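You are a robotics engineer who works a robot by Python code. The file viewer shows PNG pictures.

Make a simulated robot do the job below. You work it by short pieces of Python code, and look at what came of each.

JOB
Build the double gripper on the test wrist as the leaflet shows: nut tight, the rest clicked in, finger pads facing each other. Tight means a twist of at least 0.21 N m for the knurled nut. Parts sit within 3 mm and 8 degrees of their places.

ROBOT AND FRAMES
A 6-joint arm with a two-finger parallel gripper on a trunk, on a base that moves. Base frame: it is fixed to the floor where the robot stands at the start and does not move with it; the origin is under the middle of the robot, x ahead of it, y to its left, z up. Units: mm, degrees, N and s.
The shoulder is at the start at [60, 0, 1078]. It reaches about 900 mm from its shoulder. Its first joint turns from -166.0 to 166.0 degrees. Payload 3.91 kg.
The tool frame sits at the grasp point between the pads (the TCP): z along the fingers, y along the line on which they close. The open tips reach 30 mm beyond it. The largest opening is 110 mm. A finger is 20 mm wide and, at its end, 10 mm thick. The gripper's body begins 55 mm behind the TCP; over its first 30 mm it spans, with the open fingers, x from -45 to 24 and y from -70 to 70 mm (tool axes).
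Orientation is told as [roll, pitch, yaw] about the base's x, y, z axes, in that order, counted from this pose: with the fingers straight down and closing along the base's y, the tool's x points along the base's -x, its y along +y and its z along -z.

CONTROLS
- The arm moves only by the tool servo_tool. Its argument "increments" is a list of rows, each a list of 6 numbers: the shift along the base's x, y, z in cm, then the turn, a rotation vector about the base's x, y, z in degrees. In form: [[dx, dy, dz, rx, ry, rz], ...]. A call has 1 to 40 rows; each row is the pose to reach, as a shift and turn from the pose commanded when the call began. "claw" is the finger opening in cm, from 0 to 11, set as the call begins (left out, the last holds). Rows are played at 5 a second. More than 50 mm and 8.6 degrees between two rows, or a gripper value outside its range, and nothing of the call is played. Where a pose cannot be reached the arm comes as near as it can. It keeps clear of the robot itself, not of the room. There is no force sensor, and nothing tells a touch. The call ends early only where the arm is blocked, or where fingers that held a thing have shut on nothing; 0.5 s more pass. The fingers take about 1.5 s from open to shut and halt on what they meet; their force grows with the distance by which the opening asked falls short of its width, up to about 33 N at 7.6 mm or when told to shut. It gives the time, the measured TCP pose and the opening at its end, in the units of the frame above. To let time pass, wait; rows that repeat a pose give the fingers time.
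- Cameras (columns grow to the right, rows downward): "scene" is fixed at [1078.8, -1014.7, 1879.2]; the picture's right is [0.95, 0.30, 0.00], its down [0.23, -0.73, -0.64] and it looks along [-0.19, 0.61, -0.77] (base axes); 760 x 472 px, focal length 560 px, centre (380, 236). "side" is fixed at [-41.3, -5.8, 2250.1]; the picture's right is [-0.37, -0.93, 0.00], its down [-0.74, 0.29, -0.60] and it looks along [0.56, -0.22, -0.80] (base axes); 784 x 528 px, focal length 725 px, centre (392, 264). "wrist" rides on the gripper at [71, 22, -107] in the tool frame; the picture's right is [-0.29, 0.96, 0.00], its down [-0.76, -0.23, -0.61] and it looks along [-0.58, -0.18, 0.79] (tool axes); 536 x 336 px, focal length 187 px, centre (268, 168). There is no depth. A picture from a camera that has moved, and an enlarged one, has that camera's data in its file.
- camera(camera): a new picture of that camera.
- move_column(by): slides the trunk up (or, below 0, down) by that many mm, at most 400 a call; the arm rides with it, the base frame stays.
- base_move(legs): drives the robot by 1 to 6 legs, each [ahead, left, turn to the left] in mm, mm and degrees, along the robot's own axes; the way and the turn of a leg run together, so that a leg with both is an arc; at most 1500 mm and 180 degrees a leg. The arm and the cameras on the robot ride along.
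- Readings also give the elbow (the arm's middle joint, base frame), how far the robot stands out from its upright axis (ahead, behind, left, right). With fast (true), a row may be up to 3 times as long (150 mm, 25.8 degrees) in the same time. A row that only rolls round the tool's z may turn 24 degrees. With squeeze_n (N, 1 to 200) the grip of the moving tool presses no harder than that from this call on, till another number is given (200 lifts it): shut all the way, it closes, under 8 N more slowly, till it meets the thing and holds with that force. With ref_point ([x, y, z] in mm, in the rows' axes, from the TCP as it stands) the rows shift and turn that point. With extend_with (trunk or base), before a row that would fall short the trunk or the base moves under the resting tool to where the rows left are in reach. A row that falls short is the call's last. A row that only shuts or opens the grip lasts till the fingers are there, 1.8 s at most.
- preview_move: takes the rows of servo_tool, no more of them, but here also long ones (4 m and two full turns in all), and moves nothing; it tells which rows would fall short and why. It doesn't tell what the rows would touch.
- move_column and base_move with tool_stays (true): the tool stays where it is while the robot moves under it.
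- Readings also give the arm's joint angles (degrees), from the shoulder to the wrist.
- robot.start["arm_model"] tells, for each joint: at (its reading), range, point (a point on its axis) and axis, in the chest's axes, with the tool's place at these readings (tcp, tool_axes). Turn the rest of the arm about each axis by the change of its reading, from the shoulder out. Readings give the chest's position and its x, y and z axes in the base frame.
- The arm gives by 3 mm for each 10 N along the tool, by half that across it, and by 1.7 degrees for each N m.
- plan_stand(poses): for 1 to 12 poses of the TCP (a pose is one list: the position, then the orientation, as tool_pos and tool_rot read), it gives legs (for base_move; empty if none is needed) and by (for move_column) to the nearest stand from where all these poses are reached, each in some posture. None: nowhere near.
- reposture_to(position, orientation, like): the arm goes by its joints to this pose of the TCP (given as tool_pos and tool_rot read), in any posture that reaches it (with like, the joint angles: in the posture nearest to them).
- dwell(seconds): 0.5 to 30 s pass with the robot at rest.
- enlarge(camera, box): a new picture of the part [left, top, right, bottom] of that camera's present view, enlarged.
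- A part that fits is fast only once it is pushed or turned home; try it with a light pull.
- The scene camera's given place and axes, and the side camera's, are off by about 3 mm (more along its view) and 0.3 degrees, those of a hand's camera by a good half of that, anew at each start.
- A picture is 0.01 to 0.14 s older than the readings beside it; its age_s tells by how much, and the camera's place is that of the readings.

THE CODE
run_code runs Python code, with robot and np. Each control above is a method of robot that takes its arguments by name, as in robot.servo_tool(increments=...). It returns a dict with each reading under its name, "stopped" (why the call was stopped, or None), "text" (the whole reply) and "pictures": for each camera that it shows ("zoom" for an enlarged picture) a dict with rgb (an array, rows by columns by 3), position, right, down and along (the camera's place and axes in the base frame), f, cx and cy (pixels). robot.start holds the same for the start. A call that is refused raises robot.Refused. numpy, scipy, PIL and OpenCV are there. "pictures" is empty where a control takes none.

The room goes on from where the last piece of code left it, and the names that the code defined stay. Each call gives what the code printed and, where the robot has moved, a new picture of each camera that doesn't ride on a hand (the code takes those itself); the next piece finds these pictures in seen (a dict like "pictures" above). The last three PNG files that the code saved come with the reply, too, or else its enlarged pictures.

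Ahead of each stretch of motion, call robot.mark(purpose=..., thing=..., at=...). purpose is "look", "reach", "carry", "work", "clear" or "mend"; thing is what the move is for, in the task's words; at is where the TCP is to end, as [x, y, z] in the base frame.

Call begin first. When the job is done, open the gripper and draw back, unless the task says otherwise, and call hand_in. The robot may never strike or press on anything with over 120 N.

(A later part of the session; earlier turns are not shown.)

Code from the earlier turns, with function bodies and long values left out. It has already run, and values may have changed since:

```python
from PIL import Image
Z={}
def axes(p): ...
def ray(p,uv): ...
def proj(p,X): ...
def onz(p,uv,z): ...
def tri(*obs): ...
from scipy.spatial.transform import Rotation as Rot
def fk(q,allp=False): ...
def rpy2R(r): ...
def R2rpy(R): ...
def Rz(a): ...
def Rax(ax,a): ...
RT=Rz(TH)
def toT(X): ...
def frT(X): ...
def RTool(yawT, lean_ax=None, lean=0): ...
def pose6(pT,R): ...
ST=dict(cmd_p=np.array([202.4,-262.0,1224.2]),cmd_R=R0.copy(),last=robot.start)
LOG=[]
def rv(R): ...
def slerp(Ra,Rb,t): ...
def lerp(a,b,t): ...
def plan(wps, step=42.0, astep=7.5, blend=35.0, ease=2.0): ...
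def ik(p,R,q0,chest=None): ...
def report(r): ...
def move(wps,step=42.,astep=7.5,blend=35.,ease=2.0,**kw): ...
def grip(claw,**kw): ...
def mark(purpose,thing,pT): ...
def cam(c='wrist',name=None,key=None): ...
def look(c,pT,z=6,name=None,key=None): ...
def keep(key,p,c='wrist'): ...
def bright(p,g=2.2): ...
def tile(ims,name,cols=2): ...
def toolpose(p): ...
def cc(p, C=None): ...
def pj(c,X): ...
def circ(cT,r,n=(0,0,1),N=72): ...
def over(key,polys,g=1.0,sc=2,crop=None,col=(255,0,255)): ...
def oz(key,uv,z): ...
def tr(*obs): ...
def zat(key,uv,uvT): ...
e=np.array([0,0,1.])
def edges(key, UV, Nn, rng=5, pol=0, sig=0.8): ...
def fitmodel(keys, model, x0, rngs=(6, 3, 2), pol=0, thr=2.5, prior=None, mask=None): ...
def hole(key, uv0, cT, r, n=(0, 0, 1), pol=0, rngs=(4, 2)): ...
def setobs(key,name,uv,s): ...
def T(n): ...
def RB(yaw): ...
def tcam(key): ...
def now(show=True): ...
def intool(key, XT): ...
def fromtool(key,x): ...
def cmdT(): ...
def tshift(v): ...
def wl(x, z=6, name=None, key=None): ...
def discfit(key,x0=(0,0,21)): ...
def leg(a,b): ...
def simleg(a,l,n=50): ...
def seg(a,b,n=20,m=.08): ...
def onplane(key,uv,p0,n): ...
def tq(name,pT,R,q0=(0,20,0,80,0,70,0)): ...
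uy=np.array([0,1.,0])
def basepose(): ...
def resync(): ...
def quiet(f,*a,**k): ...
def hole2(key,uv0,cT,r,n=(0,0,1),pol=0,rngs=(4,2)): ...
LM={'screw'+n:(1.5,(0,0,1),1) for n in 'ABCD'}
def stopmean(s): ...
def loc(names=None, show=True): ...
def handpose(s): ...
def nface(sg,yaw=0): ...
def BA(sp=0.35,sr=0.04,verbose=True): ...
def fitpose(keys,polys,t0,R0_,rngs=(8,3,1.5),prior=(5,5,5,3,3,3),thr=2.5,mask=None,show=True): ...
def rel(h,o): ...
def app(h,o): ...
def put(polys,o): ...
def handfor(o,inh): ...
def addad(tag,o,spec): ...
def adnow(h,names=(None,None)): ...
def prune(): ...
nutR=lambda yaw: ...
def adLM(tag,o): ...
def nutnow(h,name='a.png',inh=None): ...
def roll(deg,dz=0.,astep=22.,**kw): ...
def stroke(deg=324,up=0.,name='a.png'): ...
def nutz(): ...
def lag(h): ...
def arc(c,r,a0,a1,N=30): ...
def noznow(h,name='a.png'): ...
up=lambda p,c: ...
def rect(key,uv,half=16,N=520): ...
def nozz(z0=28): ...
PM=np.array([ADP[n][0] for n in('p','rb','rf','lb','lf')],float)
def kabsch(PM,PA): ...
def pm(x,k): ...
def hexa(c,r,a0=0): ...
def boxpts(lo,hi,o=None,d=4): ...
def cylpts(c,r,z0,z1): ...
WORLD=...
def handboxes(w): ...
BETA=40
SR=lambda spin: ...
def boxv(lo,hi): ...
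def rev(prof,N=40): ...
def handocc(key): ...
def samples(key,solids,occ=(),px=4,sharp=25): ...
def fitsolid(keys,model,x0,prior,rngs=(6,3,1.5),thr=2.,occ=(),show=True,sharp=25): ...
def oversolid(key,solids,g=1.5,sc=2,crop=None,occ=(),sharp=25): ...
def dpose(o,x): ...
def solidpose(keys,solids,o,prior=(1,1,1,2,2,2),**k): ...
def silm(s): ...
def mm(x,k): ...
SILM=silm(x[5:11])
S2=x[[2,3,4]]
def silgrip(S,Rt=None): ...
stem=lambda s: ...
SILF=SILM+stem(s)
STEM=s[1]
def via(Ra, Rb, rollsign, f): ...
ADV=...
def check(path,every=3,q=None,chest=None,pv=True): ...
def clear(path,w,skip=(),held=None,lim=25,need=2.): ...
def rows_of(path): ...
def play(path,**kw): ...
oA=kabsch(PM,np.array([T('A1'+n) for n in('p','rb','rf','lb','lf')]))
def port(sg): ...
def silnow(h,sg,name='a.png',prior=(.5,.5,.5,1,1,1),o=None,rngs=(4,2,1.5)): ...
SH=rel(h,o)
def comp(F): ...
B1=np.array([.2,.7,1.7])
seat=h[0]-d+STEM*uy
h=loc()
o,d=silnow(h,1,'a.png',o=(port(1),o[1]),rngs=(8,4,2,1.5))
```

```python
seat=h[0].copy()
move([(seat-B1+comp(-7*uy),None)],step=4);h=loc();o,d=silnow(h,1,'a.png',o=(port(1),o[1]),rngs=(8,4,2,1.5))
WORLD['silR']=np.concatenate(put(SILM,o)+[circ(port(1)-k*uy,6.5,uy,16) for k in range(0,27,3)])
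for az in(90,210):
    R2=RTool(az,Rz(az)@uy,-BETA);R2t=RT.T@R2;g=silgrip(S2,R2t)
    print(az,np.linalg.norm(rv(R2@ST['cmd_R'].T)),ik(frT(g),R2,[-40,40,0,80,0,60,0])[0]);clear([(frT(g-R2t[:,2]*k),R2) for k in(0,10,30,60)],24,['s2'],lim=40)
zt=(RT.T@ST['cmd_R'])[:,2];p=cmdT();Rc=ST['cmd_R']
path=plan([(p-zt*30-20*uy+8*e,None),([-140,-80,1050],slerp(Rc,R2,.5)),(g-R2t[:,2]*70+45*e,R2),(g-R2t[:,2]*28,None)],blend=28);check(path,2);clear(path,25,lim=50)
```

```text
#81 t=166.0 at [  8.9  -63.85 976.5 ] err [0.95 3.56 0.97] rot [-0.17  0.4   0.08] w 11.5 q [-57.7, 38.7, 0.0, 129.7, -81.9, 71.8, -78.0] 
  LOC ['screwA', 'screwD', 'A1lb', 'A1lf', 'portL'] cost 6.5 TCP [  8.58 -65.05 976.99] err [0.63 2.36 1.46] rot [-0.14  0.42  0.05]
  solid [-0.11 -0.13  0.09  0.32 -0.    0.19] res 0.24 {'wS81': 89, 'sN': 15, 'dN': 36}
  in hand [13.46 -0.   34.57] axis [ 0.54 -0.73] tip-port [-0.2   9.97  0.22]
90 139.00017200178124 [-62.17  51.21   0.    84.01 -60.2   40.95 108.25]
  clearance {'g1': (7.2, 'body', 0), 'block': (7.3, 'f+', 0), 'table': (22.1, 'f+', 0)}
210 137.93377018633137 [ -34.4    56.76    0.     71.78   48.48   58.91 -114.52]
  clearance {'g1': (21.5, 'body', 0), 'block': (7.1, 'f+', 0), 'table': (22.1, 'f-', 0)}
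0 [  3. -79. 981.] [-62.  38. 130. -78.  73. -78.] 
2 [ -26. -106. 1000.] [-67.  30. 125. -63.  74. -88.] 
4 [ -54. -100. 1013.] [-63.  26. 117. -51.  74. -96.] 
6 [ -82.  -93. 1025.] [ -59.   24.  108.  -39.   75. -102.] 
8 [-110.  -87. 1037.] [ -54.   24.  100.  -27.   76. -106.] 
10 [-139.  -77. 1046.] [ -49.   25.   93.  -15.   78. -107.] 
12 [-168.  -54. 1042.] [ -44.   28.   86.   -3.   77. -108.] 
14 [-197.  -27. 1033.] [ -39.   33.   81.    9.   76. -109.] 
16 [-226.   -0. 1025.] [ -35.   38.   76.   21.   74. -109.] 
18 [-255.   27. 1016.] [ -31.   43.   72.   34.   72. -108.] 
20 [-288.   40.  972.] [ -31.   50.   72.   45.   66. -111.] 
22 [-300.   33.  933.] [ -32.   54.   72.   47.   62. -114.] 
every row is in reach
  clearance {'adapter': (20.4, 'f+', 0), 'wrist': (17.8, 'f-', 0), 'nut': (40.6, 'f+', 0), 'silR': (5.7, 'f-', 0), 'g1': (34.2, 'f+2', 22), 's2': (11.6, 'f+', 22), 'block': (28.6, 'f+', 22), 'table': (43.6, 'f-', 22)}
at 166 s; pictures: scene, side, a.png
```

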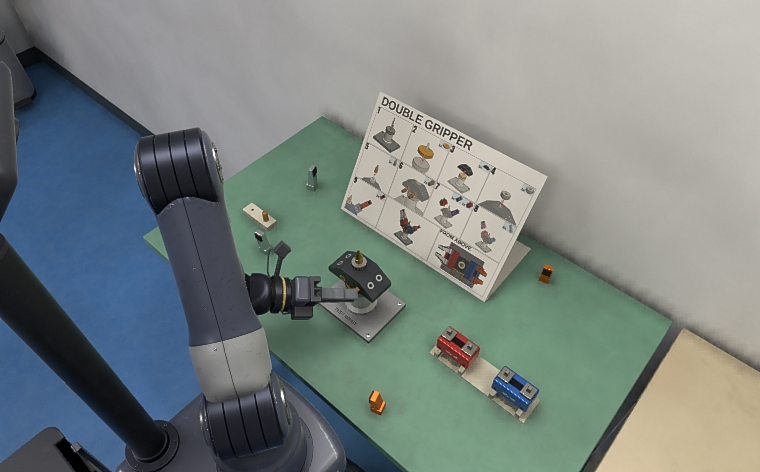

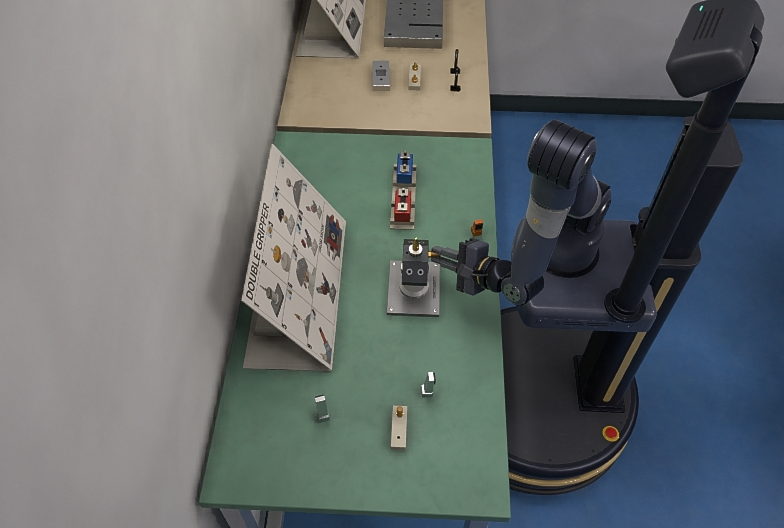

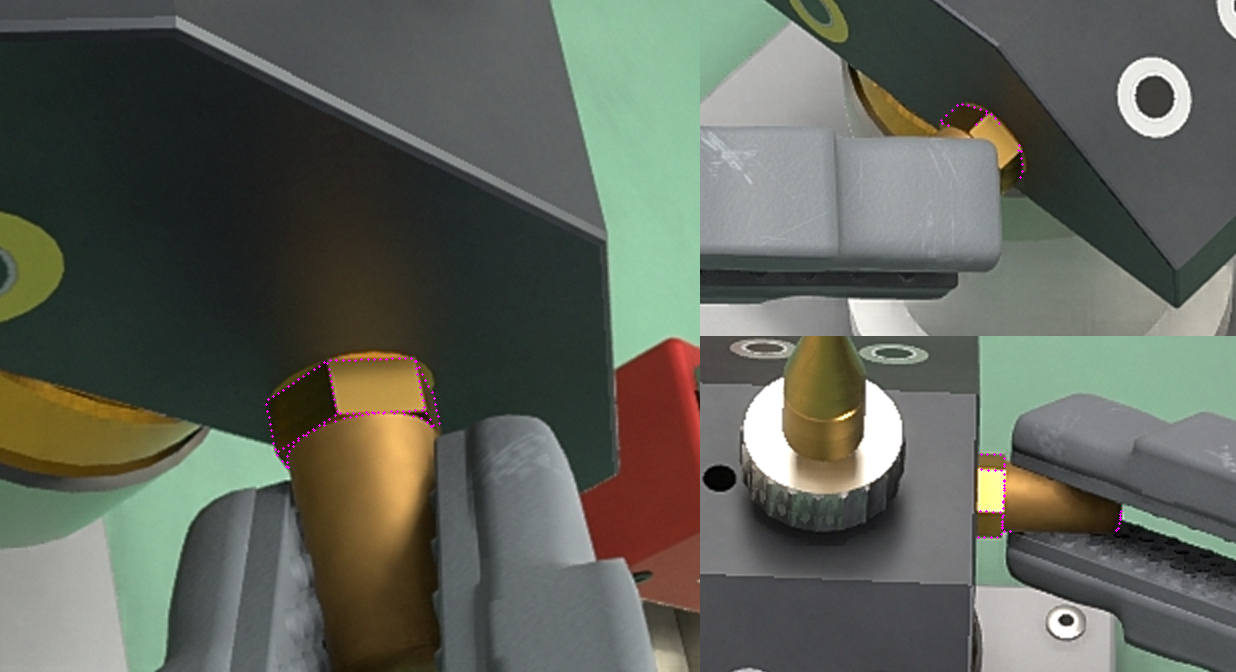

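```python
mark('clear','first silencer',p-zt*30-20*uy+8*e)
grip(2.5)
# the tracked command is off by a steady amount since the stopped move: fold that in
ST['cmd_p']=ST['cmd_p']+RT@np.array([.2,.7,1.7]);ST['cmd_R']=Rot.from_rotvec(np.radians(RT@np.array([-.12,.3,0]))).as_matrix()@ST['cmd_R']
p=cmdT();Rc=ST['cmd_R']
mark('reach','second silencer',g)
path=plan([(p-zt*30-20*uy+8*e,None),([-140,-80,1050],slerp(Rc,R2,.5)),(g-R2t[:,2]*70+45*e,R2),(g-R2t[:,2]*28,None)],blend=28);check(path,8);clear(path,25)
play(path);h=loc()
look('wrist',S2+13*e,6,None,'w83');o=solidpose(['w83'],SILM,(S2,np.eye(3)),(.3,.3,.3,.01,.01,.01),rngs=(10,5,2,1.5));err=h[0]-(o[0]-S2)-cmdT();print(err)
move([(g-err*.7,None)],step=12,claw=2.1);h=loc()
wl([3,0,22],6,None,'w84');o=solidpose(['w84'],SILM,(S2,Rz(120)),(.3,.3,.3,.01,.01,.01),rngs=(10,5,2,1.5));r_=rel(h,o);f_=r_[0]+6.2*r_[1][:,2];print(f_)
if np.abs(f_-[10,0,30]).max()<1.3:
    grip(0,squeeze_n=200);h=loc();wl([3,0,22],6,None,'w85');o=solidpose(['w85'],SILM,(S2,Rz(120)),(.3,.3,.3,1,1,1),rngs=(10,5,2,1.5));SH=rel(h,o);print(SH[0],rv(o[1]@Rz(-120)))
    mark('carry','second silencer',port(-1)+[-11,-35,7])
    move([(cmdT()+26*e,None)],step=8);h=loc();wl([6,0,26],5.5,None,'w86');o=solidpose(['w86'],SILF,app(h,SH),(.3,.3,.3,1,1,1),rngs=(8,4,2,1.5));SH=rel(h,o);print(SH[0],rv(o[1]@Rz(-120)))
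    tile([bright(Z['w84'],1.5),bright(Z['w85'],1.5),oversolid('w86',put(SILF,o),sc=1)],'a.png',3)
```

```text
#82 t=166.9 at [  8.19 -66.91 977.  ] err [0.24 0.5  1.47] rot [-0.17  0.4   0.08] w 25.6 q [-58.0, 38.6, 0.0, 129.8, -81.6, 71.9, -78.0] 
0 [  3. -79. 982.] [-61.  37. 130. -78.  73. -79.] 
8 [-110.  -87. 1038.] [ -54.   23.  100.  -27.   76. -106.] 
16 [-226.   -0. 1025.] [ -34.   38.   76.   21.   74. -109.] 
22 [-300.   33.  933.] [ -32.   54.   72.   47.   62. -114.] 
every row is in reach
  clearance {'adapter': (19.6, 'f+', 0), 'wrist': (17.1, 'f-', 0), 'silR': (4.3, 'f-', 0), 's2': (11.6, 'f+', 22)}
#83 t=171.8 at [-300.79   31.93  932.9 ] err [-0.91 -1.31 -0.07] rot [-0.02 -0.12  0.11] w 25.6 q [-32.4, 54.4, 0.0, 71.8, 46.7, 61.7, -113.8] 
  LOC [] cost 0.0 TCP [-300.83   32.63  932.69] err [-0.95 -0.61 -0.27] rot [-0.04 -0.16  0.16]
  solid [-0.17  0.19  0.12  0.    0.    0.  ] res 0.21 {'w83': 200}
[-0.78 -0.8  -0.4 ]
#84 t=173.2 at [-314.8    25.54  910.9 ] err [ 0.11  0.74 -0.9 ] rot [-0.08 -0.16  0.08] w 21.4 q [-34.2, 57.0, 0.0, 71.4, 48.0, 59.3, -114.3] 
  LOC [] cost 0.0 TCP [-315.26   24.63  910.81] err [-0.34 -0.17 -0.99] rot [-0.07 -0.21  0.11]
  solid [ 0.13  0.15 -0.18  0.    0.    0.  ] res 0.22 {'w84': 222}
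[ 9.44  0.06 29.74]
#85 t=173.7 at [-315.16   25.6   911.  ] err [-0.24  0.8  -0.8 ] rot [-0.08 -0.16  0.08] w 11.8 q [-34.3, 57.0, 0.0, 71.3, 48.0, 59.3, -114.2] 
  LOC [] cost 0.0 TCP [-315.6    24.68  910.94] err [-0.69 -0.12 -0.85] rot [-0.09 -0.23  0.11]
  solid [ 0.06  0.35 -0.1  -0.11 -0.23  0.03] res 0.20 {'w85': 130}
[13.69  0.03 34.34] [-0.11 -0.23  0.03]
#86 t=175.1 at [-315.19   25.92  935.8 ] err [-0.27  1.12 -2.  ] rot [-0.12 -0.41  0.21] w 11.7 q [-34.2, 54.3, 0.0, 71.2, 46.7, 61.3, -111.8] 
  LOC [] cost 0.0 TCP [-315.12   25.01  935.87] err [-0.21  0.21 -1.93] rot [-0.13 -0.37  0.22]
  solid [ 0.24  0.11  0.09  0.19 -0.2  -0.28] res 0.24 {'w86': 171}
[13.83  0.05 34.11] [ 0.04 -0.56 -0.14]
at 175 s; pictures: scene, side, a.png
```

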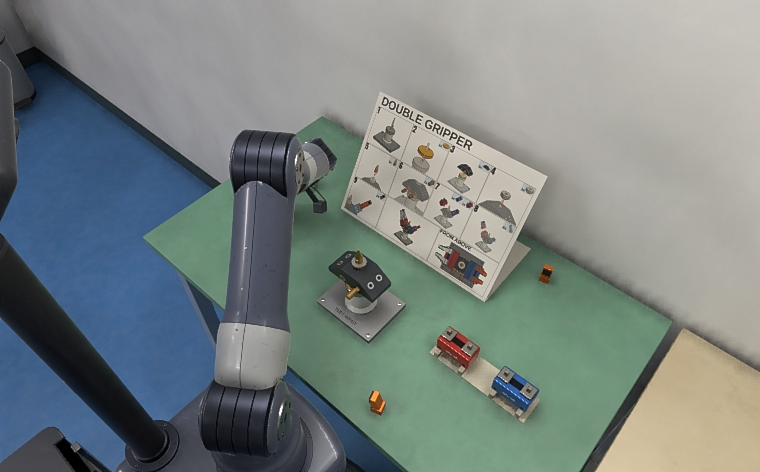

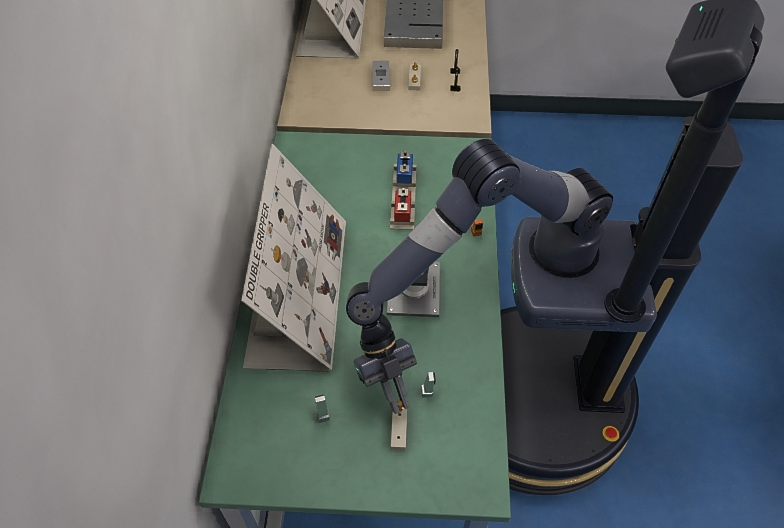

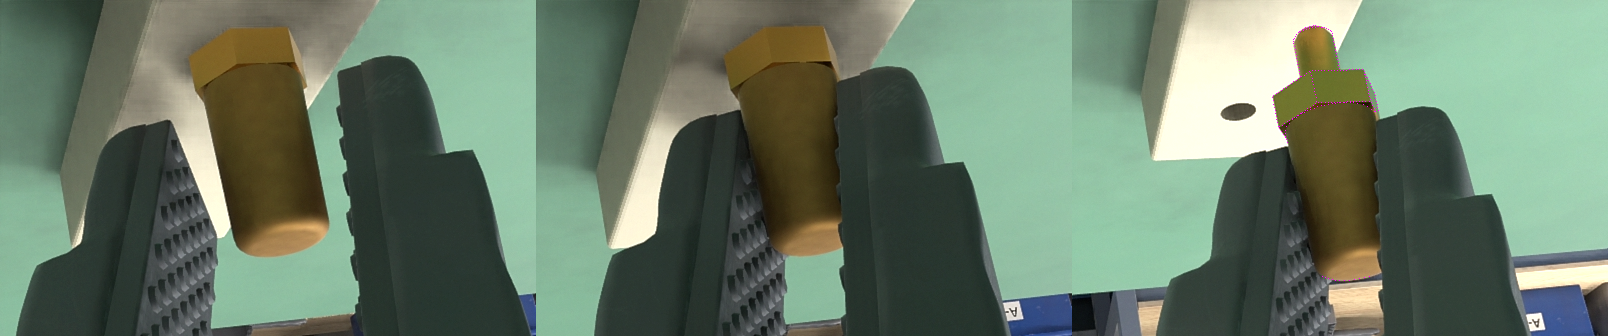

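```python
del WORLD['s2'];del LM['portR']
SH=(SH[0]+[-.25,-.05,.45],SH[1])
t,R=handfor((port(-1)-(STEM+7)*uy,SR(120)),SH);p=cmdT();Rc=ST['cmd_R'];Rg=RT@R
path=plan([(p+[25,0,75],slerp(Rc,Rg,.08)),([-160,-80,1040],slerp(Rc,Rg,.55)),(t+[0,-42,6],Rg),(t,None)],blend=30,astep=8);check(path,6);clear(path,12,held=([0,-8,10],[22,8,42]),lim=40)
play(path);h=loc();o,d=silnow(h,-1,'a.png');SH=rel(h,o)
move([(cmdT()-d*[.75,1,.75]-1.8*uy,None)],step=4);h=loc();o,d=silnow(h,-1,'b.png')
```

```text
0 [-311.   25.  951.] [ -34.   52.   71.   45.   63. -111.] 
6 [-225.  -27. 1026.] [ -42.   37.   76.    6.   77. -106.] 
12 [-132.  -90. 1027.] [ -58.   27.   98.  -30.   78. -103.] 
18 [ -36. -116.  984.] [-72.  37. 126. -65.  76. -82.] 
20 [-31. -82. 976.] [-66.  40. 125. -74.  75. -82.] 
every row is in reach
  clearance {'g1': (39.4, 'f+2', 0), 'block': (29.0, 'held', 0), 'adapter': (6.2, 'held', 20), 'silR': (16.4, 'held', 20), 'wrist': (12.8, 'held', 20), 'nut': (32.3, 'held', 20)}
#87 t=179.7 at [-31.87 -81.69 977.1 ] err [-0.67  0.38  0.65] rot [ 0.26 -0.08 -0.05] w 11.7 q [-65.5, 40.3, 0.0, 124.9, -73.8, 75.1, -81.4] 
  LOC ['screwA', 'screwD', 'A1lb', 'A1lf', 'portL'] cost 6.5 TCP [-31.87 -82.62 977.23] err [-0.67 -0.56  0.78] rot [ 0.19 -0.06  0.02]
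  solid [ 0.41  0.4  -0.28  0.24 -0.21 -0.19] res 0.28 {'wS87': 133, 'sN': 30, 'dN': 70}
  in hand [13.46 -0.04 35.18] axis [-0.31 -0.41] tip-port [-0.22 -7.13  0.7 ]
#88 t=181.0 at [-31.77 -77.26 975.  ] err [-0.74 -0.53 -0.93] rot [ 0.26 -0.08 -0.05] w 11.7 q [-64.5, 40.7, 0.0, 124.5, -74.7, 74.9, -81.5] 
  LOC ['screwA', 'screwD', 'A1lb', 'A1lf'] cost 2.4 TCP [-31.83 -77.76 975.78] err [-0.8  -1.03 -0.15] rot [ 0.19 -0.06 -0.03]
  solid [ 0.02  0.01 -0.01  0.16 -0.14 -0.06] res 0.25 {'wS88': 133, 'sN': 29, 'dN': 70}
  in hand [13.46 -0.04 35.2 ] axis [-0.43 -0.56] tip-port [-0.12 -2.27 -0.74]
at 181 s; pictures: scene, side, a.png, b.png
```

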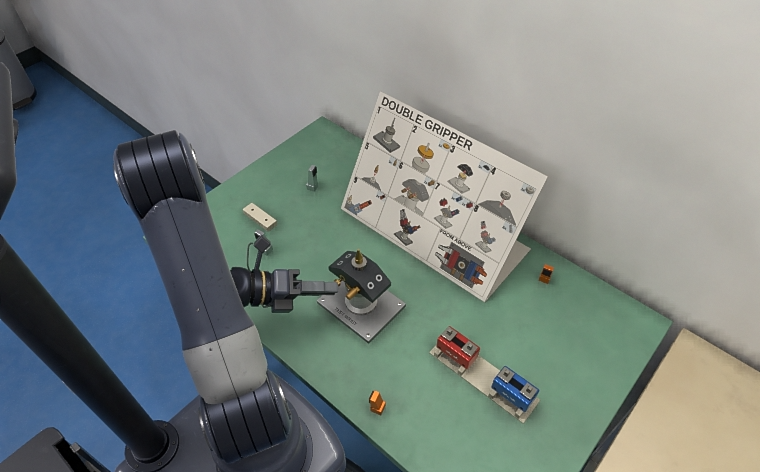

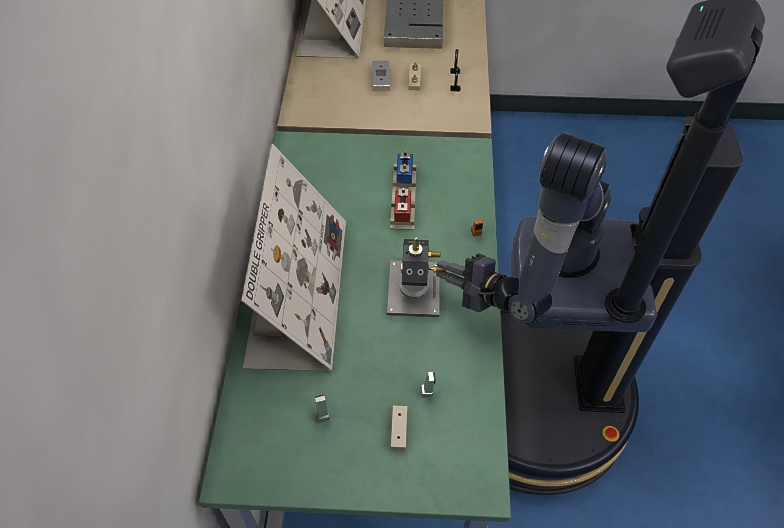

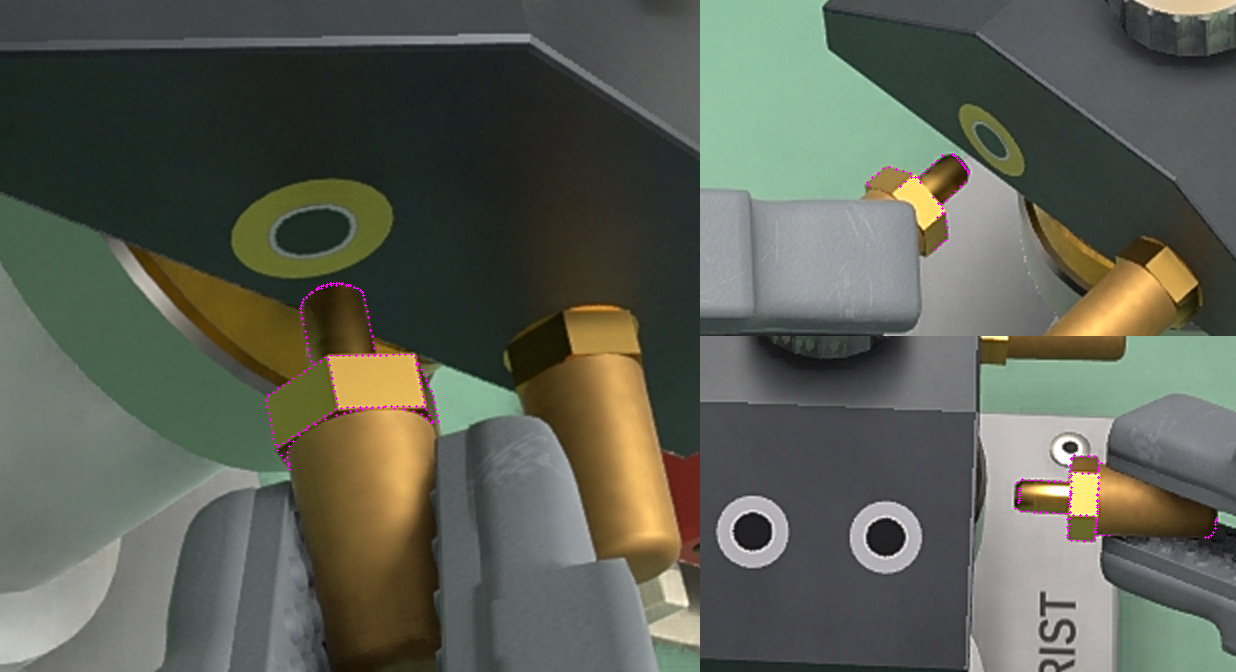

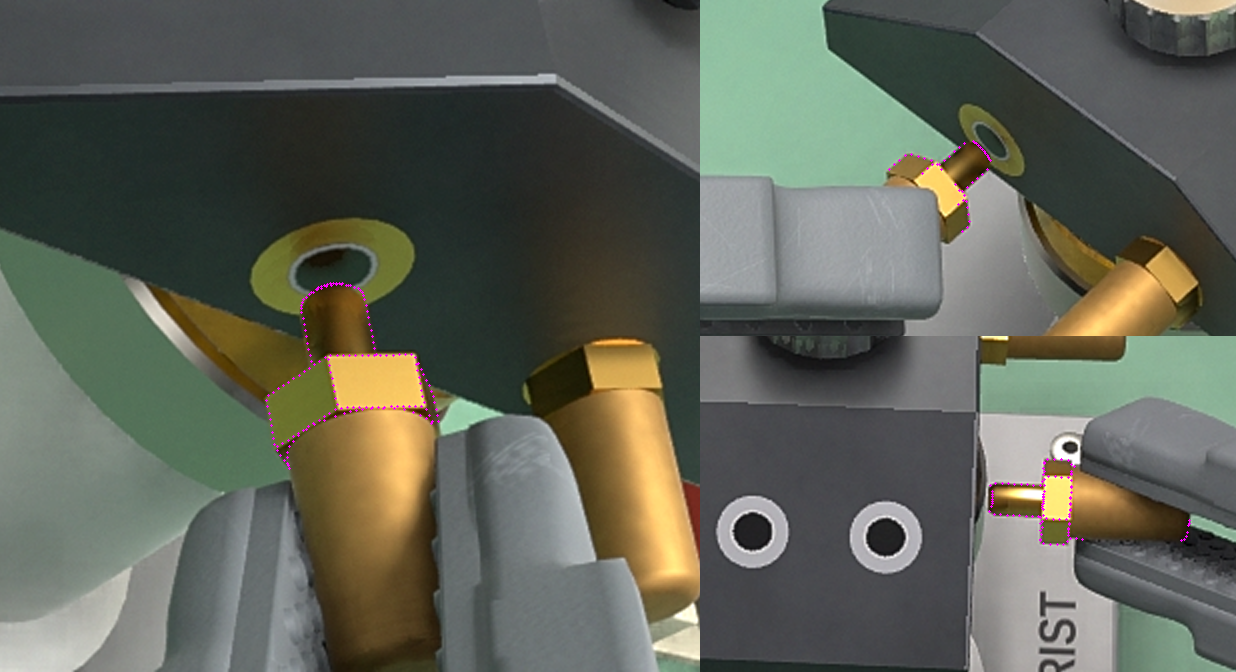

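```python
mark('work','second silencer',h[0]+(STEM-d[1])*uy);del LM['portL']
B1=np.array([-.7,-.7,.2])
p=cmdT()-d*[.7,0,.7]
move([(p+1*uy,None),(p+(7-d[1])*uy,None)],step=3,blend=.3);h=loc();o,d=silnow(h,-1,'a.png')
if d[1]>4:
    seat=h[0]-d+STEM*uy
    move([(seat-B1+comp(19*uy),None)],step=3);h=loc();o,d=silnow(h,-1,'b.png',o=(port(-1),o[1]),rngs=(8,4,2,1.5))
    if d[1]>9.6:
        move([(h[0]-B1+comp(-7*uy),None)],step=4);h=loc();o,d=silnow(h,-1,'b.png',o=(port(-1),o[1]),rngs=(8,4,2,1.5))
```

```text
#89 t=182.3 at [-31.16 -67.13 976.7 ] err [-0.21  0.34  0.25] rot [ 0.2  -0.01  0.19] w 11.7 q [-62.8, 40.6, 0.0, 124.0, -76.3, 74.6, -82.1] 
  LOC ['screwA', 'screwD', 'A1lb', 'A1lf'] cost 2.6 TCP [-31.25 -68.92 976.42] err [-0.3  -1.46 -0.03] rot [0.2  0.02 0.13]
  solid [-0.12 -0.12  0.06  0.08 -0.27  0.46] res 0.25 {'wS89': 93, 'sN': 19, 'dN': 60}
  in hand [13.49 -0.05 35.01] axis [ 0.25 -0.5 ] tip-port [ 0.1   6.47 -0.05]
#90 t=183.4 at [-33.22 -64.98 976.6 ] err [-3.79 -4.89  1.02] rot [0.27 0.06 0.39] w 11.7 q [-62.0, 40.8, 0.0, 123.7, -77.1, 74.4, -82.3] 
  LOC ['screwA', 'screwD', 'A1lb', 'A1lf'] cost 10.7 TCP [-31.34 -65.49 976.53] err [-1.91 -5.4   0.95] rot [0.3  0.01 0.29]
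  solid [-0.07 -0.12  0.08  0.47 -0.09  0.31] res 0.25 {'wS90': 91, 'sN': 17, 'dN': 45}
  in hand [13.55 -0.02 35.  ] axis [ 0.56 -0.97] tip-port [-0.17  9.98  0.25]
#91 t=184.4 at [-33.22 -64.98 976.7 ] err [-2.13  1.47  0.12] rot [0.4  0.07 0.35] w 11.7 q [-62.4, 40.7, 0.0, 123.8, -76.9, 74.5, -82.2] 
  LOC ['screwA', 'screwD', 'A1lb', 'A1lf'] cost 9.2 TCP [-31.42 -65.61 976.58] err [-0.33  0.84 -0.  ] rot [0.32 0.03 0.29]
  solid [-0.04 -0.11  0.06  0.21 -0.15  0.3 ] res 0.24 {'wS91': 91, 'sN': 18, 'dN': 46}
  in hand [13.53 -0.05 35.18] axis [ 0.87 -1.18] tip-port [-0.19  9.99  0.27]
at 184 s; pictures: scene, side, a.png, b.png
```

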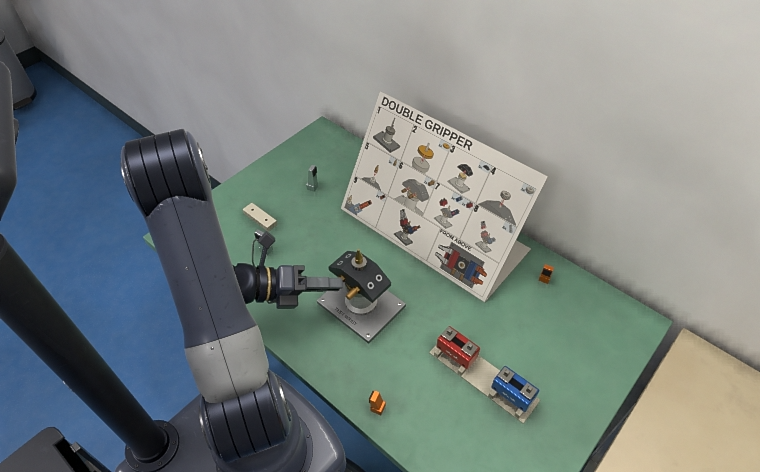

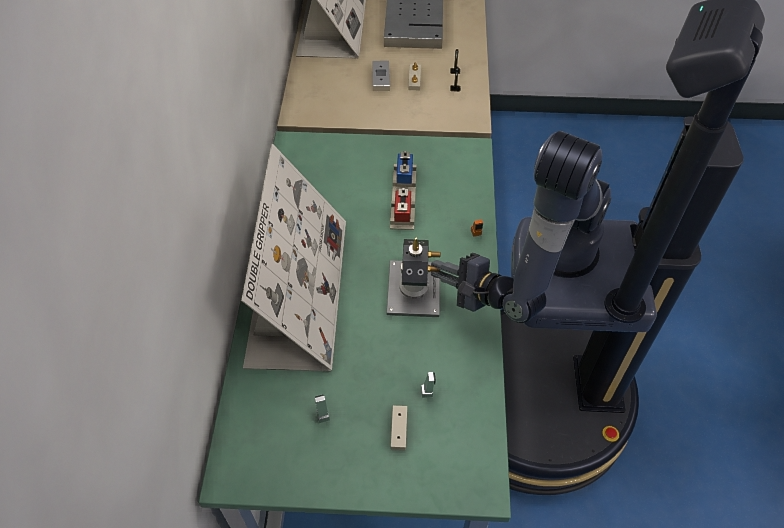

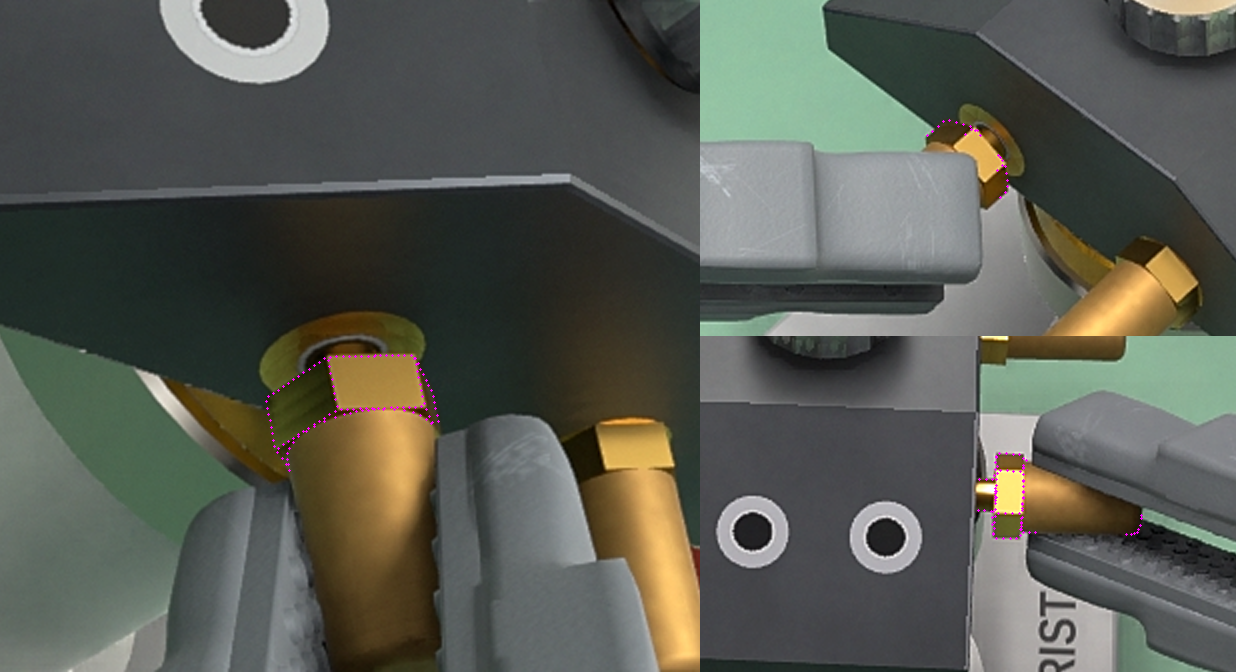

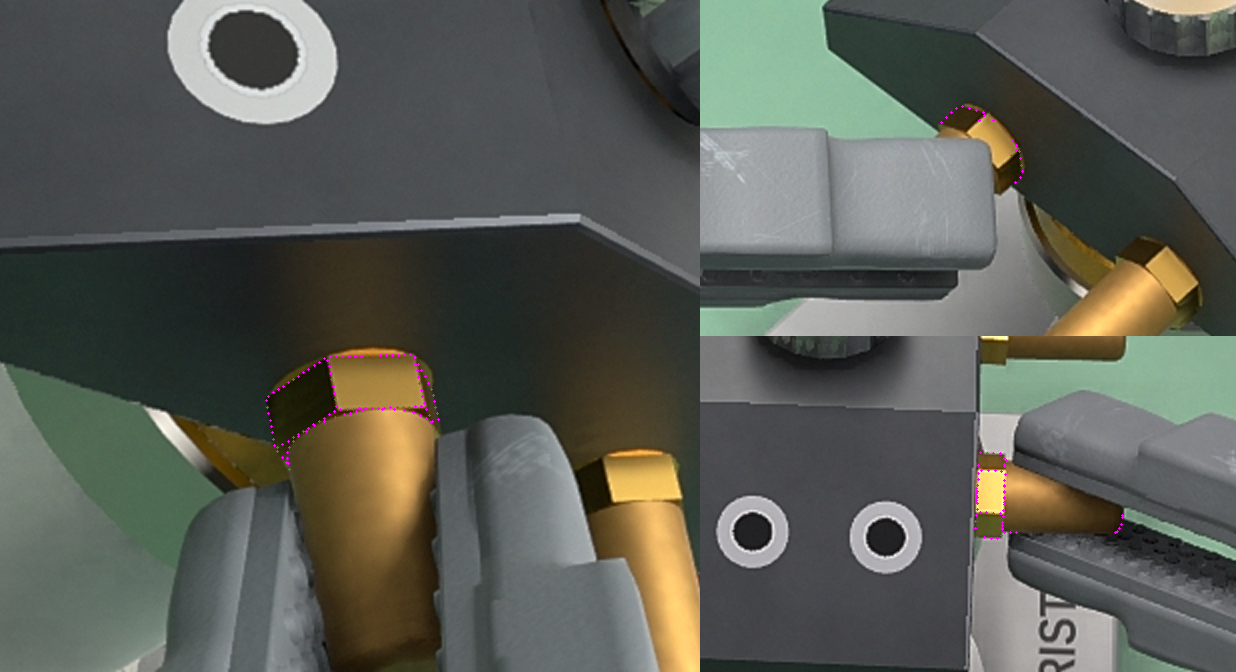

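```python
WORLD['silL']=np.concatenate(put(SILM,o)+[circ(port(-1)-k*uy,6.5,uy,16) for k in range(0,27,3)])
def rbox(lo,hi,r):
    V=[];lo=np.array(lo,float);hi=np.array(hi,float);a=np.linspace(0,np.pi/2,6)
    O=np.unique(np.round([[np.cos(i)*np.cos(j),np.sin(i)*np.cos(j),np.sin(j)] for i in a for j in a],6),axis=0)
    for sx in(-1,1):
        for sy in(-1,1):
            for sz in(-1,1):
                s=np.array([sx,sy,sz]);V.append(np.where(s>0,hi-r,lo+r)+r*O*s)
    return np.concatenate(V)
def bodym(s):
    # frame: origin at the middle of the underside, x along the length
    L,W_,H,r,jx,jl,jw,jz,pw,pz,pc,pt=s
    So=[rbox([-L,-W_,0],[L,W_,H],r)]
    for g_ in(-1,1):
        So+=[boxv([g_*jx-jl,-jw,H],[g_*jx+jl,jw,jz]),np.r_[boxv([g_*jx-pw,-pw,jz],[g_*jx+pw,pw,pz-pc]),boxv([g_*jx-pt,-pt,pz],[g_*jx+pt,pt,pz])[::2]]]
    return So
rc=(T('red1')+T('red2'))/2;bc=(T('blue1')+T('blue2'))/2;print(rc,bc)
look('scene',rc-25*e,6,None,'s_red');look('scene',bc-25*e,6,None,'s_blue');look('side',(rc+bc)/2-25*e,6,None,'d_rb')
print(oz('s_g',(152,50),923),oz('s_g',(192,79),923),oz('s_g',(231,40),923),onplane('s_g',(200,166),[0,14,0],uy),onplane('s_g',(200,115),[0,14,0],uy))
bm=lambda x,k:put(bodym(x[7:]),(x[[0,1,6]],Rz(x[2])))+put(bodym(x[7:]),(x[[3,4,6]],Rz(x[5])))
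x0=np.array([rc[0],rc[1],0,bc[0],bc[1],0,876.3,38,20,40,2.5,24,11,12,47,3.8,57,2,2.7])
x=fitsolid(['s_red','s_blue','d_rb','w10_r','w10_b'],bm,x0,np.ones(19)*1.5,(8,5,3,1.5));BX=x
tile([oversolid('s_red',bm(x,0),1.2,2,(220,90,540,390)),oversolid('s_blue',bm(x,0),1.2,2,(220,90,540,390)),oversolid('w10_r',bm(x,0),1.2,2,(110,0,530,300)),oversolid('d_rb',bm(x,0),1.2,2,(230,200,550,500))],'a.png',2)
```

```text
[224.07  34.38 933.33] [353.79  34.59 933.32]
[190.54  21.66 923.  ] [209.71  21.71 923.  ] [210.85  45.27 923.  ] [224.04  14.   881.73] [219.88  14.   917.7 ]
  solid [224.25  34.13   0.09 354.16  34.3    0.03 878.7   37.86  19.88  35.97   3.09  23.97  10.85  11.71  43.58   3.98  54.88   2.12   2.86] res 0.28 {'s_red': 746, 's_blue': 684, 'd_rb': 710, 'w10_r': 791, 'w10_b': 680}
at 184 s; pictures: a.png
```

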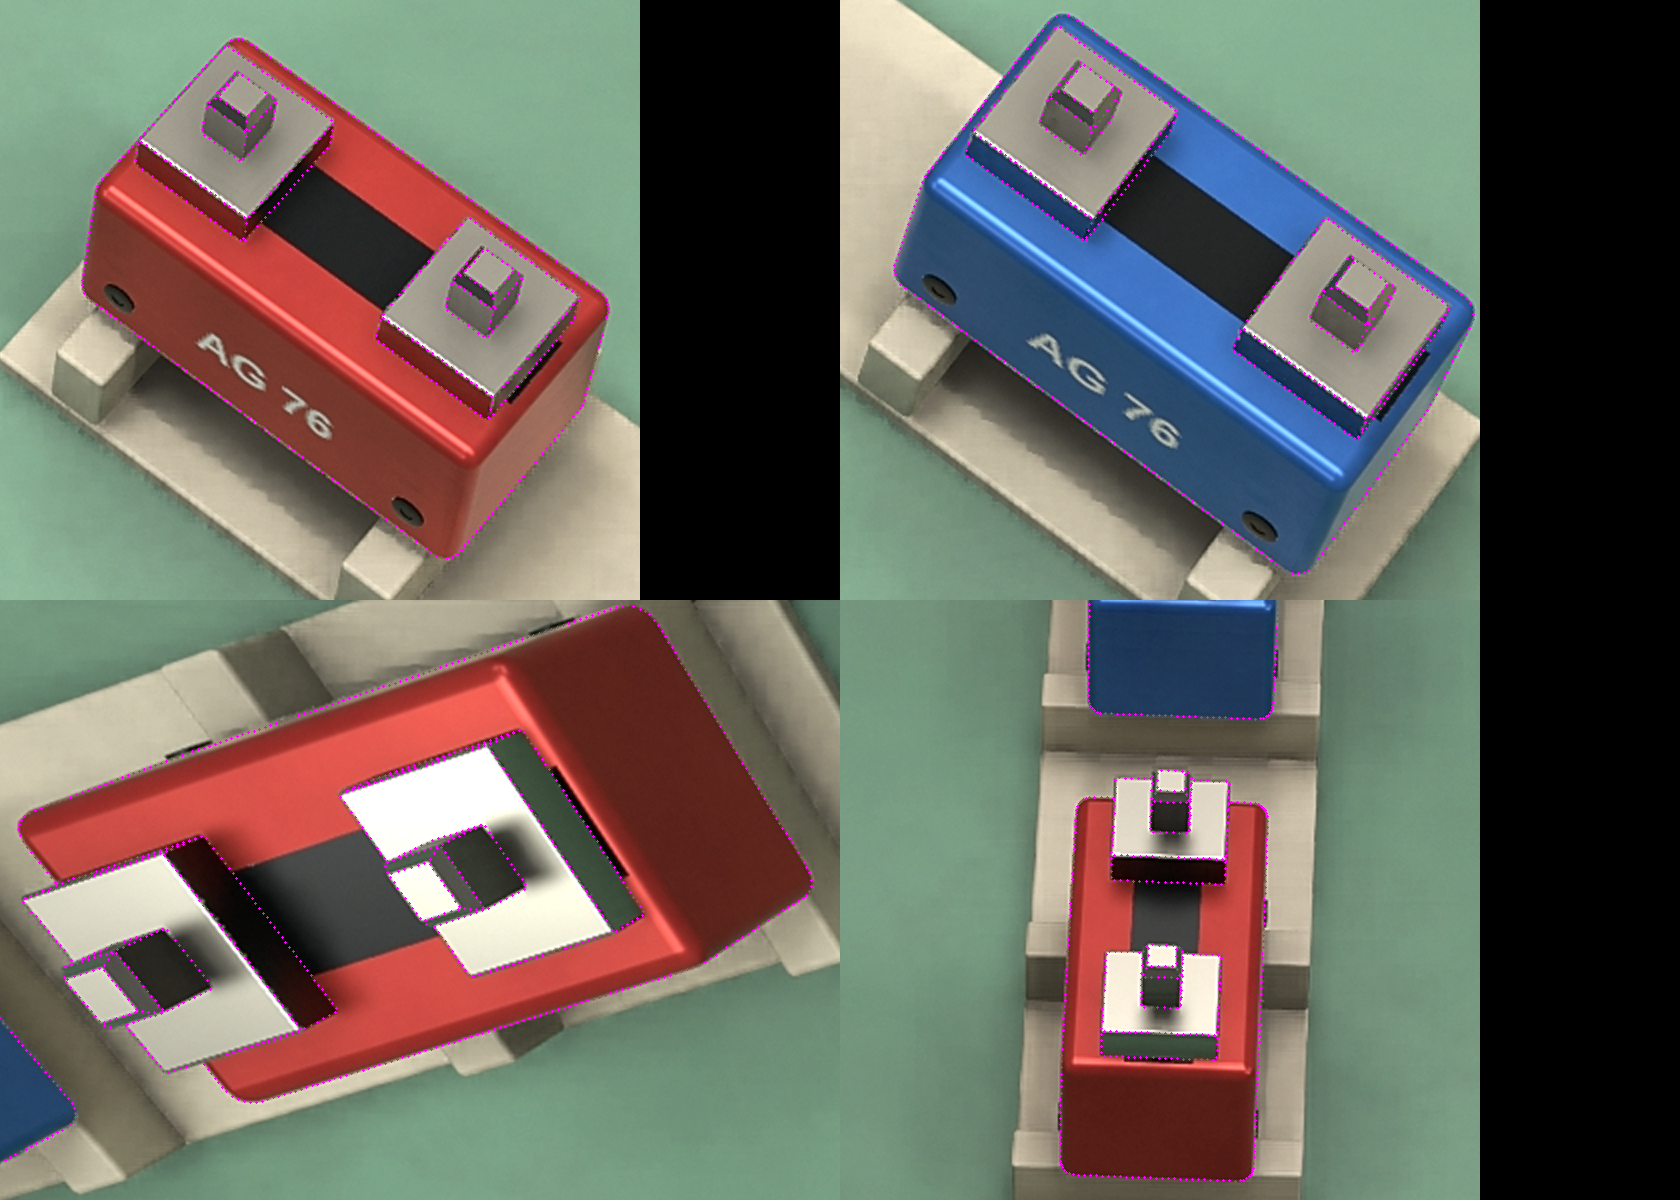

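```python
BODY=bodym(BX[7:]);oR=(BX[[0,1,6]],Rz(BX[2]));oB=(BX[[3,4,6]],Rz(BX[5]))
zt=(RT.T@ST['cmd_R'])[:,2];p=cmdT();Rc=ST['cmd_R'];Rg=RTool(90);g=oB[0]+37*e
p1=p-zt*35-25*uy+25*e
mark('clear','second silencer',p1)
grip(2.4)
path=plan([(p-zt*20-15*uy+3*e,None),(p1,slerp(Rc,Rg,.06))],blend=15);check(path,8);clear(path,24);play(path)
mark('reach','blue gripper body',g)
path=plan([([120,-90,1075],slerp(Rc,Rg,.55)),(g+110*e,Rg),(g+45*e,None)],blend=40,astep=8.2);check(path,4);clear(path,90,lim=50)
play(path,claw=9.0);h=loc()
look('wrist',oB[0]+30*e,3.4,None,'w94');o=solidpose(['w94'],BODY,oB,(.5,.5,.5,.02,.02,.1),rngs=(8,4,2,1.5));err=h[0]-(o[0]-oB[0])-cmdT();print(err)
move([(g-err*.6,None)],step=18);h=loc()
wl([0,0,0],2.6,None,'w95');o=solidpose(['w95'],BODY,oB,(.5,.5,.5,.02,.02,.1),rngs=(8,4,2,1.5));r_=rel(h,o);print(r_[0])
tile([oversolid('w95',put(BODY,o),1.3)],'a.png',1)
```

```text
#92 t=185.0 at [-31.   -66.51 976.2 ] err [ 0.08 -0.06 -0.38] rot [0.27 0.06 0.39] w 23.6 q [-62.6, 40.8, 0.0, 123.9, -76.7, 74.6, -82.0] 
0 [-36. -79. 980.] [-65.  40. 124. -74.  75. -83.] 
3 [ -51. -118. 1013.] [-75.  31. 128. -68.  77. -94.] 
every row is in reach
  clearance {'adapter': (19.6, 'f-', 0), 'silR': (20.7, 'f+', 0), 'silL': (4.4, 'f-', 0)}
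#93 t=186.4 at [ -51.04 -118.12 1015.2 ] err [-0.21 -0.02  2.44] rot [-0.01 -0.11 -0.  ] w 23.6 q [-75.0, 30.3, 0.0, 127.6, -67.9, 76.9, -94.0] 
0 [ -45. -117. 1015.] [-75.  29. 129. -69.  76. -96.] 
4 [  19. -107. 1038.] [ -60.    3.  145.  -87.   57. -126.] 
7 [  71.  -98. 1057.] [ -18.  -21.  146.  -71.   16. -199.] BAD 0.0
8 [  89.  -95. 1064.] [  -2.  -23.  144.    3.   12. -289.] BAD 0.0
9 [ 108.  -91. 1068.] [  11.  -21.  140.   33.   22. -333.] BAD 0.0
10 [ 128.  -84. 1070.] [  20.  -16.  135.   38.   31. -350.] BAD 0.0
11 [ 152.  -73. 1068.] [  26.  -10.  130.   37.   38. -361.] BAD 0.0
12 [ 178.  -59. 1063.] [  30.   -4.  125.   34.   42. -369.] BAD 0.0
13 [ 204.  -46. 1057.] [  32.    3.  119.   30.   45. -374.] BAD 0.0
14 [ 230.  -32. 1052.] [  33.    8.  113.   24.   49. -377.] BAD 0.0
15 [ 256.  -18. 1046.] [  34.   14.  107.   19.   52. -381.] BAD 0.0
16 [ 282.   -4. 1041.] [  34.   19.  100.   14.   56. -384.] BAD 0.0
17 [ 308.   10. 1035.] [  34.   24.   94.    9.   59. -387.] BAD 0.0
18 [ 334.   24. 1028.] [  34.   29.   88.    4.   62. -391.] BAD 0.0
19 [ 354.   34. 1001.] [  34.   34.   84.    0.   61. -394.] BAD 0.0
20 [354.  34. 974.] [  34.   37.   86.    0.   57. -394.] BAD 0.0
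21 [354.  34. 961.] [  34.   38.   86.    0.   55. -394.] BAD 0.0
would fall short: row 5, 6, 7, 8, 9, 10, 11, 12, 13, 14, 15, 16, 17, 18, 19, 20, 21, 22 (row 5: the arm would meet the robot's body; short by 10.0 mm and 4.0 degrees; another posture of the arm reaches the last pose; with extend_with the robot looks for a place from which the rows are in reach)
Traceback (most recent call last):
  File "code80", line 9, in <module>
    path=plan([([120,-90,1075],slerp(Rc,Rg,.55)),(g+110*e,Rg),(g+45*e,None)],blend=40,astep=8.2);check(path,4);clear(path,90,lim=50)
                                                                                                 ~~~~~^^^^^^^^
  File "code70", line 12, in check
    if nb or not tx.startswith('every row is in reach'): raise RuntimeError('path not in reach')
                                                         ^^^^^^^^^^^^^^^^^^^^^^^^^^^^^^^^^^^^^^^
RuntimeError: path not in reach
at 186 s; pictures: scene, side
```

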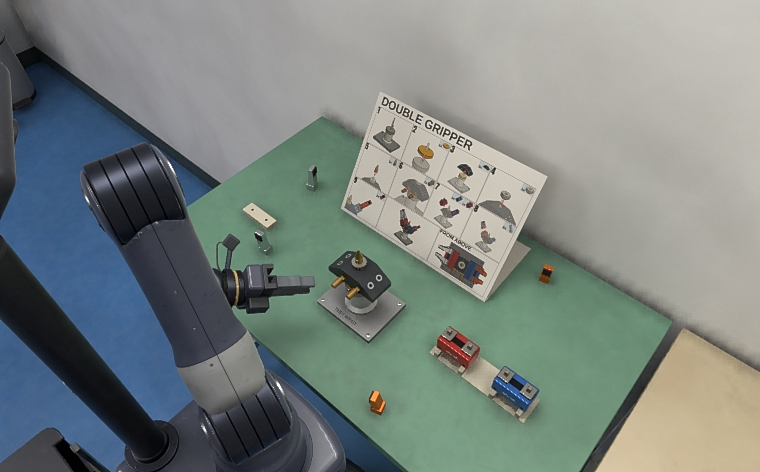

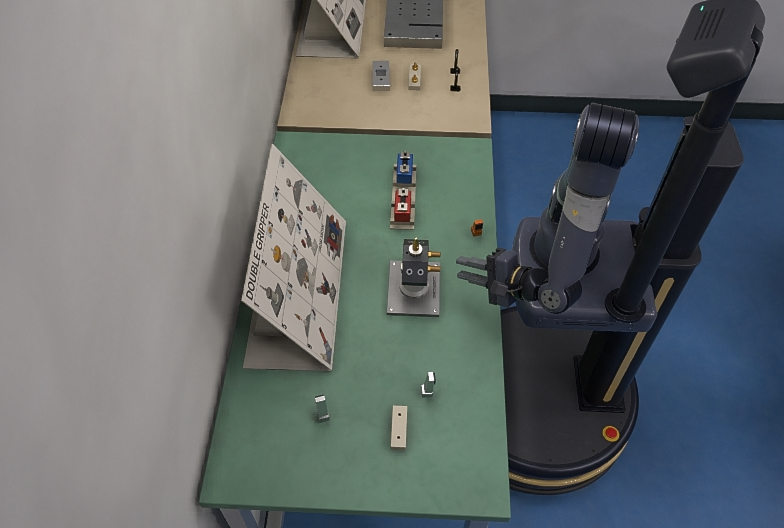

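```python
def jvia(pT,R,qg,fs=(.25,.5,.75),start=None):
    a=start or (ST['cmd_p'],ST['cmd_R'])
    q0=ik(a[0],a[1],ST['last']['joint angles'])[0];q1=ik(frT(pT),R,qg)[0];cp=np.array(ST['last']['chest position']);cR=np.array(ST['last']['chest axes']).T;out=[]
    for f in fs:
        a,B=fk(q0+(q1-q0)*f);out.append((toT(cp+cR@a),Rot.from_matrix(cR@B).as_matrix()))
    return out
V=jvia(g+110*e,Rg,[34,30,0,85,0,60,-34],(.15,.3,.45,.6,.8));print([np.round(v[0]) for v in V])
V=[(np.r_[v[0][:2],max(v[0][2],1045)]+dd,v[1]) for v,dd in zip(V,([0,-10,10],[0,-15,15],[0,-10,10],[0,0,0],[0,0,0]))]
path=plan(V+[(g+110*e,Rg),(g+45*e,None)],blend=40,astep=8.2);check(path,3);clear(path,90,lim=70,need=20)
play(path,claw=9.0);h=loc()
look('wrist',oB[0]+30*e,3.4,None,'w94');o=solidpose(['w94'],BODY,oB,(.5,.5,.5,.02,.02,.1),rngs=(8,4,2,1.5));err=h[0]-(o[0]-oB[0])-cmdT();print(err)
move([(g-err*.6,None)],step=18);h=loc()
wl([0,0,0],2.6,None,'w95');o=solidpose(['w95'],BODY,oB,(.5,.5,.5,.02,.02,.1),rngs=(8,4,2,1.5));r_=rel(h,o);print(r_[0])
tile([oversolid('w95',put(BODY,o),1.3)],'a.png',1)
```

```text
[array([ -7., -89., 999.]), array([ 34., -64., 988.]), array([ 77., -38., 981.]), array([129.,  -8., 981.]), array([224.,  27., 994.])]
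0 [ -47. -117. 1016.] [-74.  29. 127. -67.  77. -94.] 
3 [ -18. -104. 1044.] [-64.  23. 122. -58.  81. -94.] 
6 [  14.  -89. 1057.] [-53.  20. 117. -50.  83. -89.] 
9 [  45.  -71. 1059.] [-40.  19. 111. -42.  83. -82.] 
12 [  78.  -47. 1055.] [-27.  21. 106. -36.  82. -74.] 
15 [ 115.  -19. 1048.] [-14.  23. 100. -29.  80. -66.] 
18 [ 162.    4. 1045.] [ -2.  25.  94. -22.  78. -58.] 
21 [ 216.   22. 1044.] [ 10.  27.  90. -15.  75. -49.] 
24 [ 284.   30. 1036.] [ 23.  29.  86.  -7.  70. -41.] 
27 [ 354.   34. 1002.] [ 34.  34.  84.   0.  61. -34.] 
29 [354.  34. 961.] [ 34.  38.  86.   0.  55. -34.] 
every row is in reach
  clearance {'adapter': (16.0, 'f-', 9), 'silL': (25.5, 'f-', 4), 'silR': (26.8, 'f-', 7), 'wrist': (50.0, 'f-', 8), 'nut': (20.4, 'f-2', 10), 'nozzle': (0.8, 'body', 12), 'red': (36.0, 'f+2', 29), 'blue': (6.2, 'f-', 29)}
Traceback (most recent call last):
  File "code81", line 10, in <module>
    path=plan(V+[(g+110*e,Rg),(g+45*e,None)],blend=40,astep=8.2);check(path,3);clear(path,90,lim=70,need=20)
                                                                               ~~~~~^^^^^^^^^^^^^^^^^^^^^^^^
  File "code70", line 34, in clear
    if best and min(v[0] for v in best.values())<need: raise RuntimeError('too close')
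                                                       ^^^^^^^^^^^^^^^^^^^^^^^^^^^^^^^
RuntimeError: too close
at 186 s; pictures: scene, side
```

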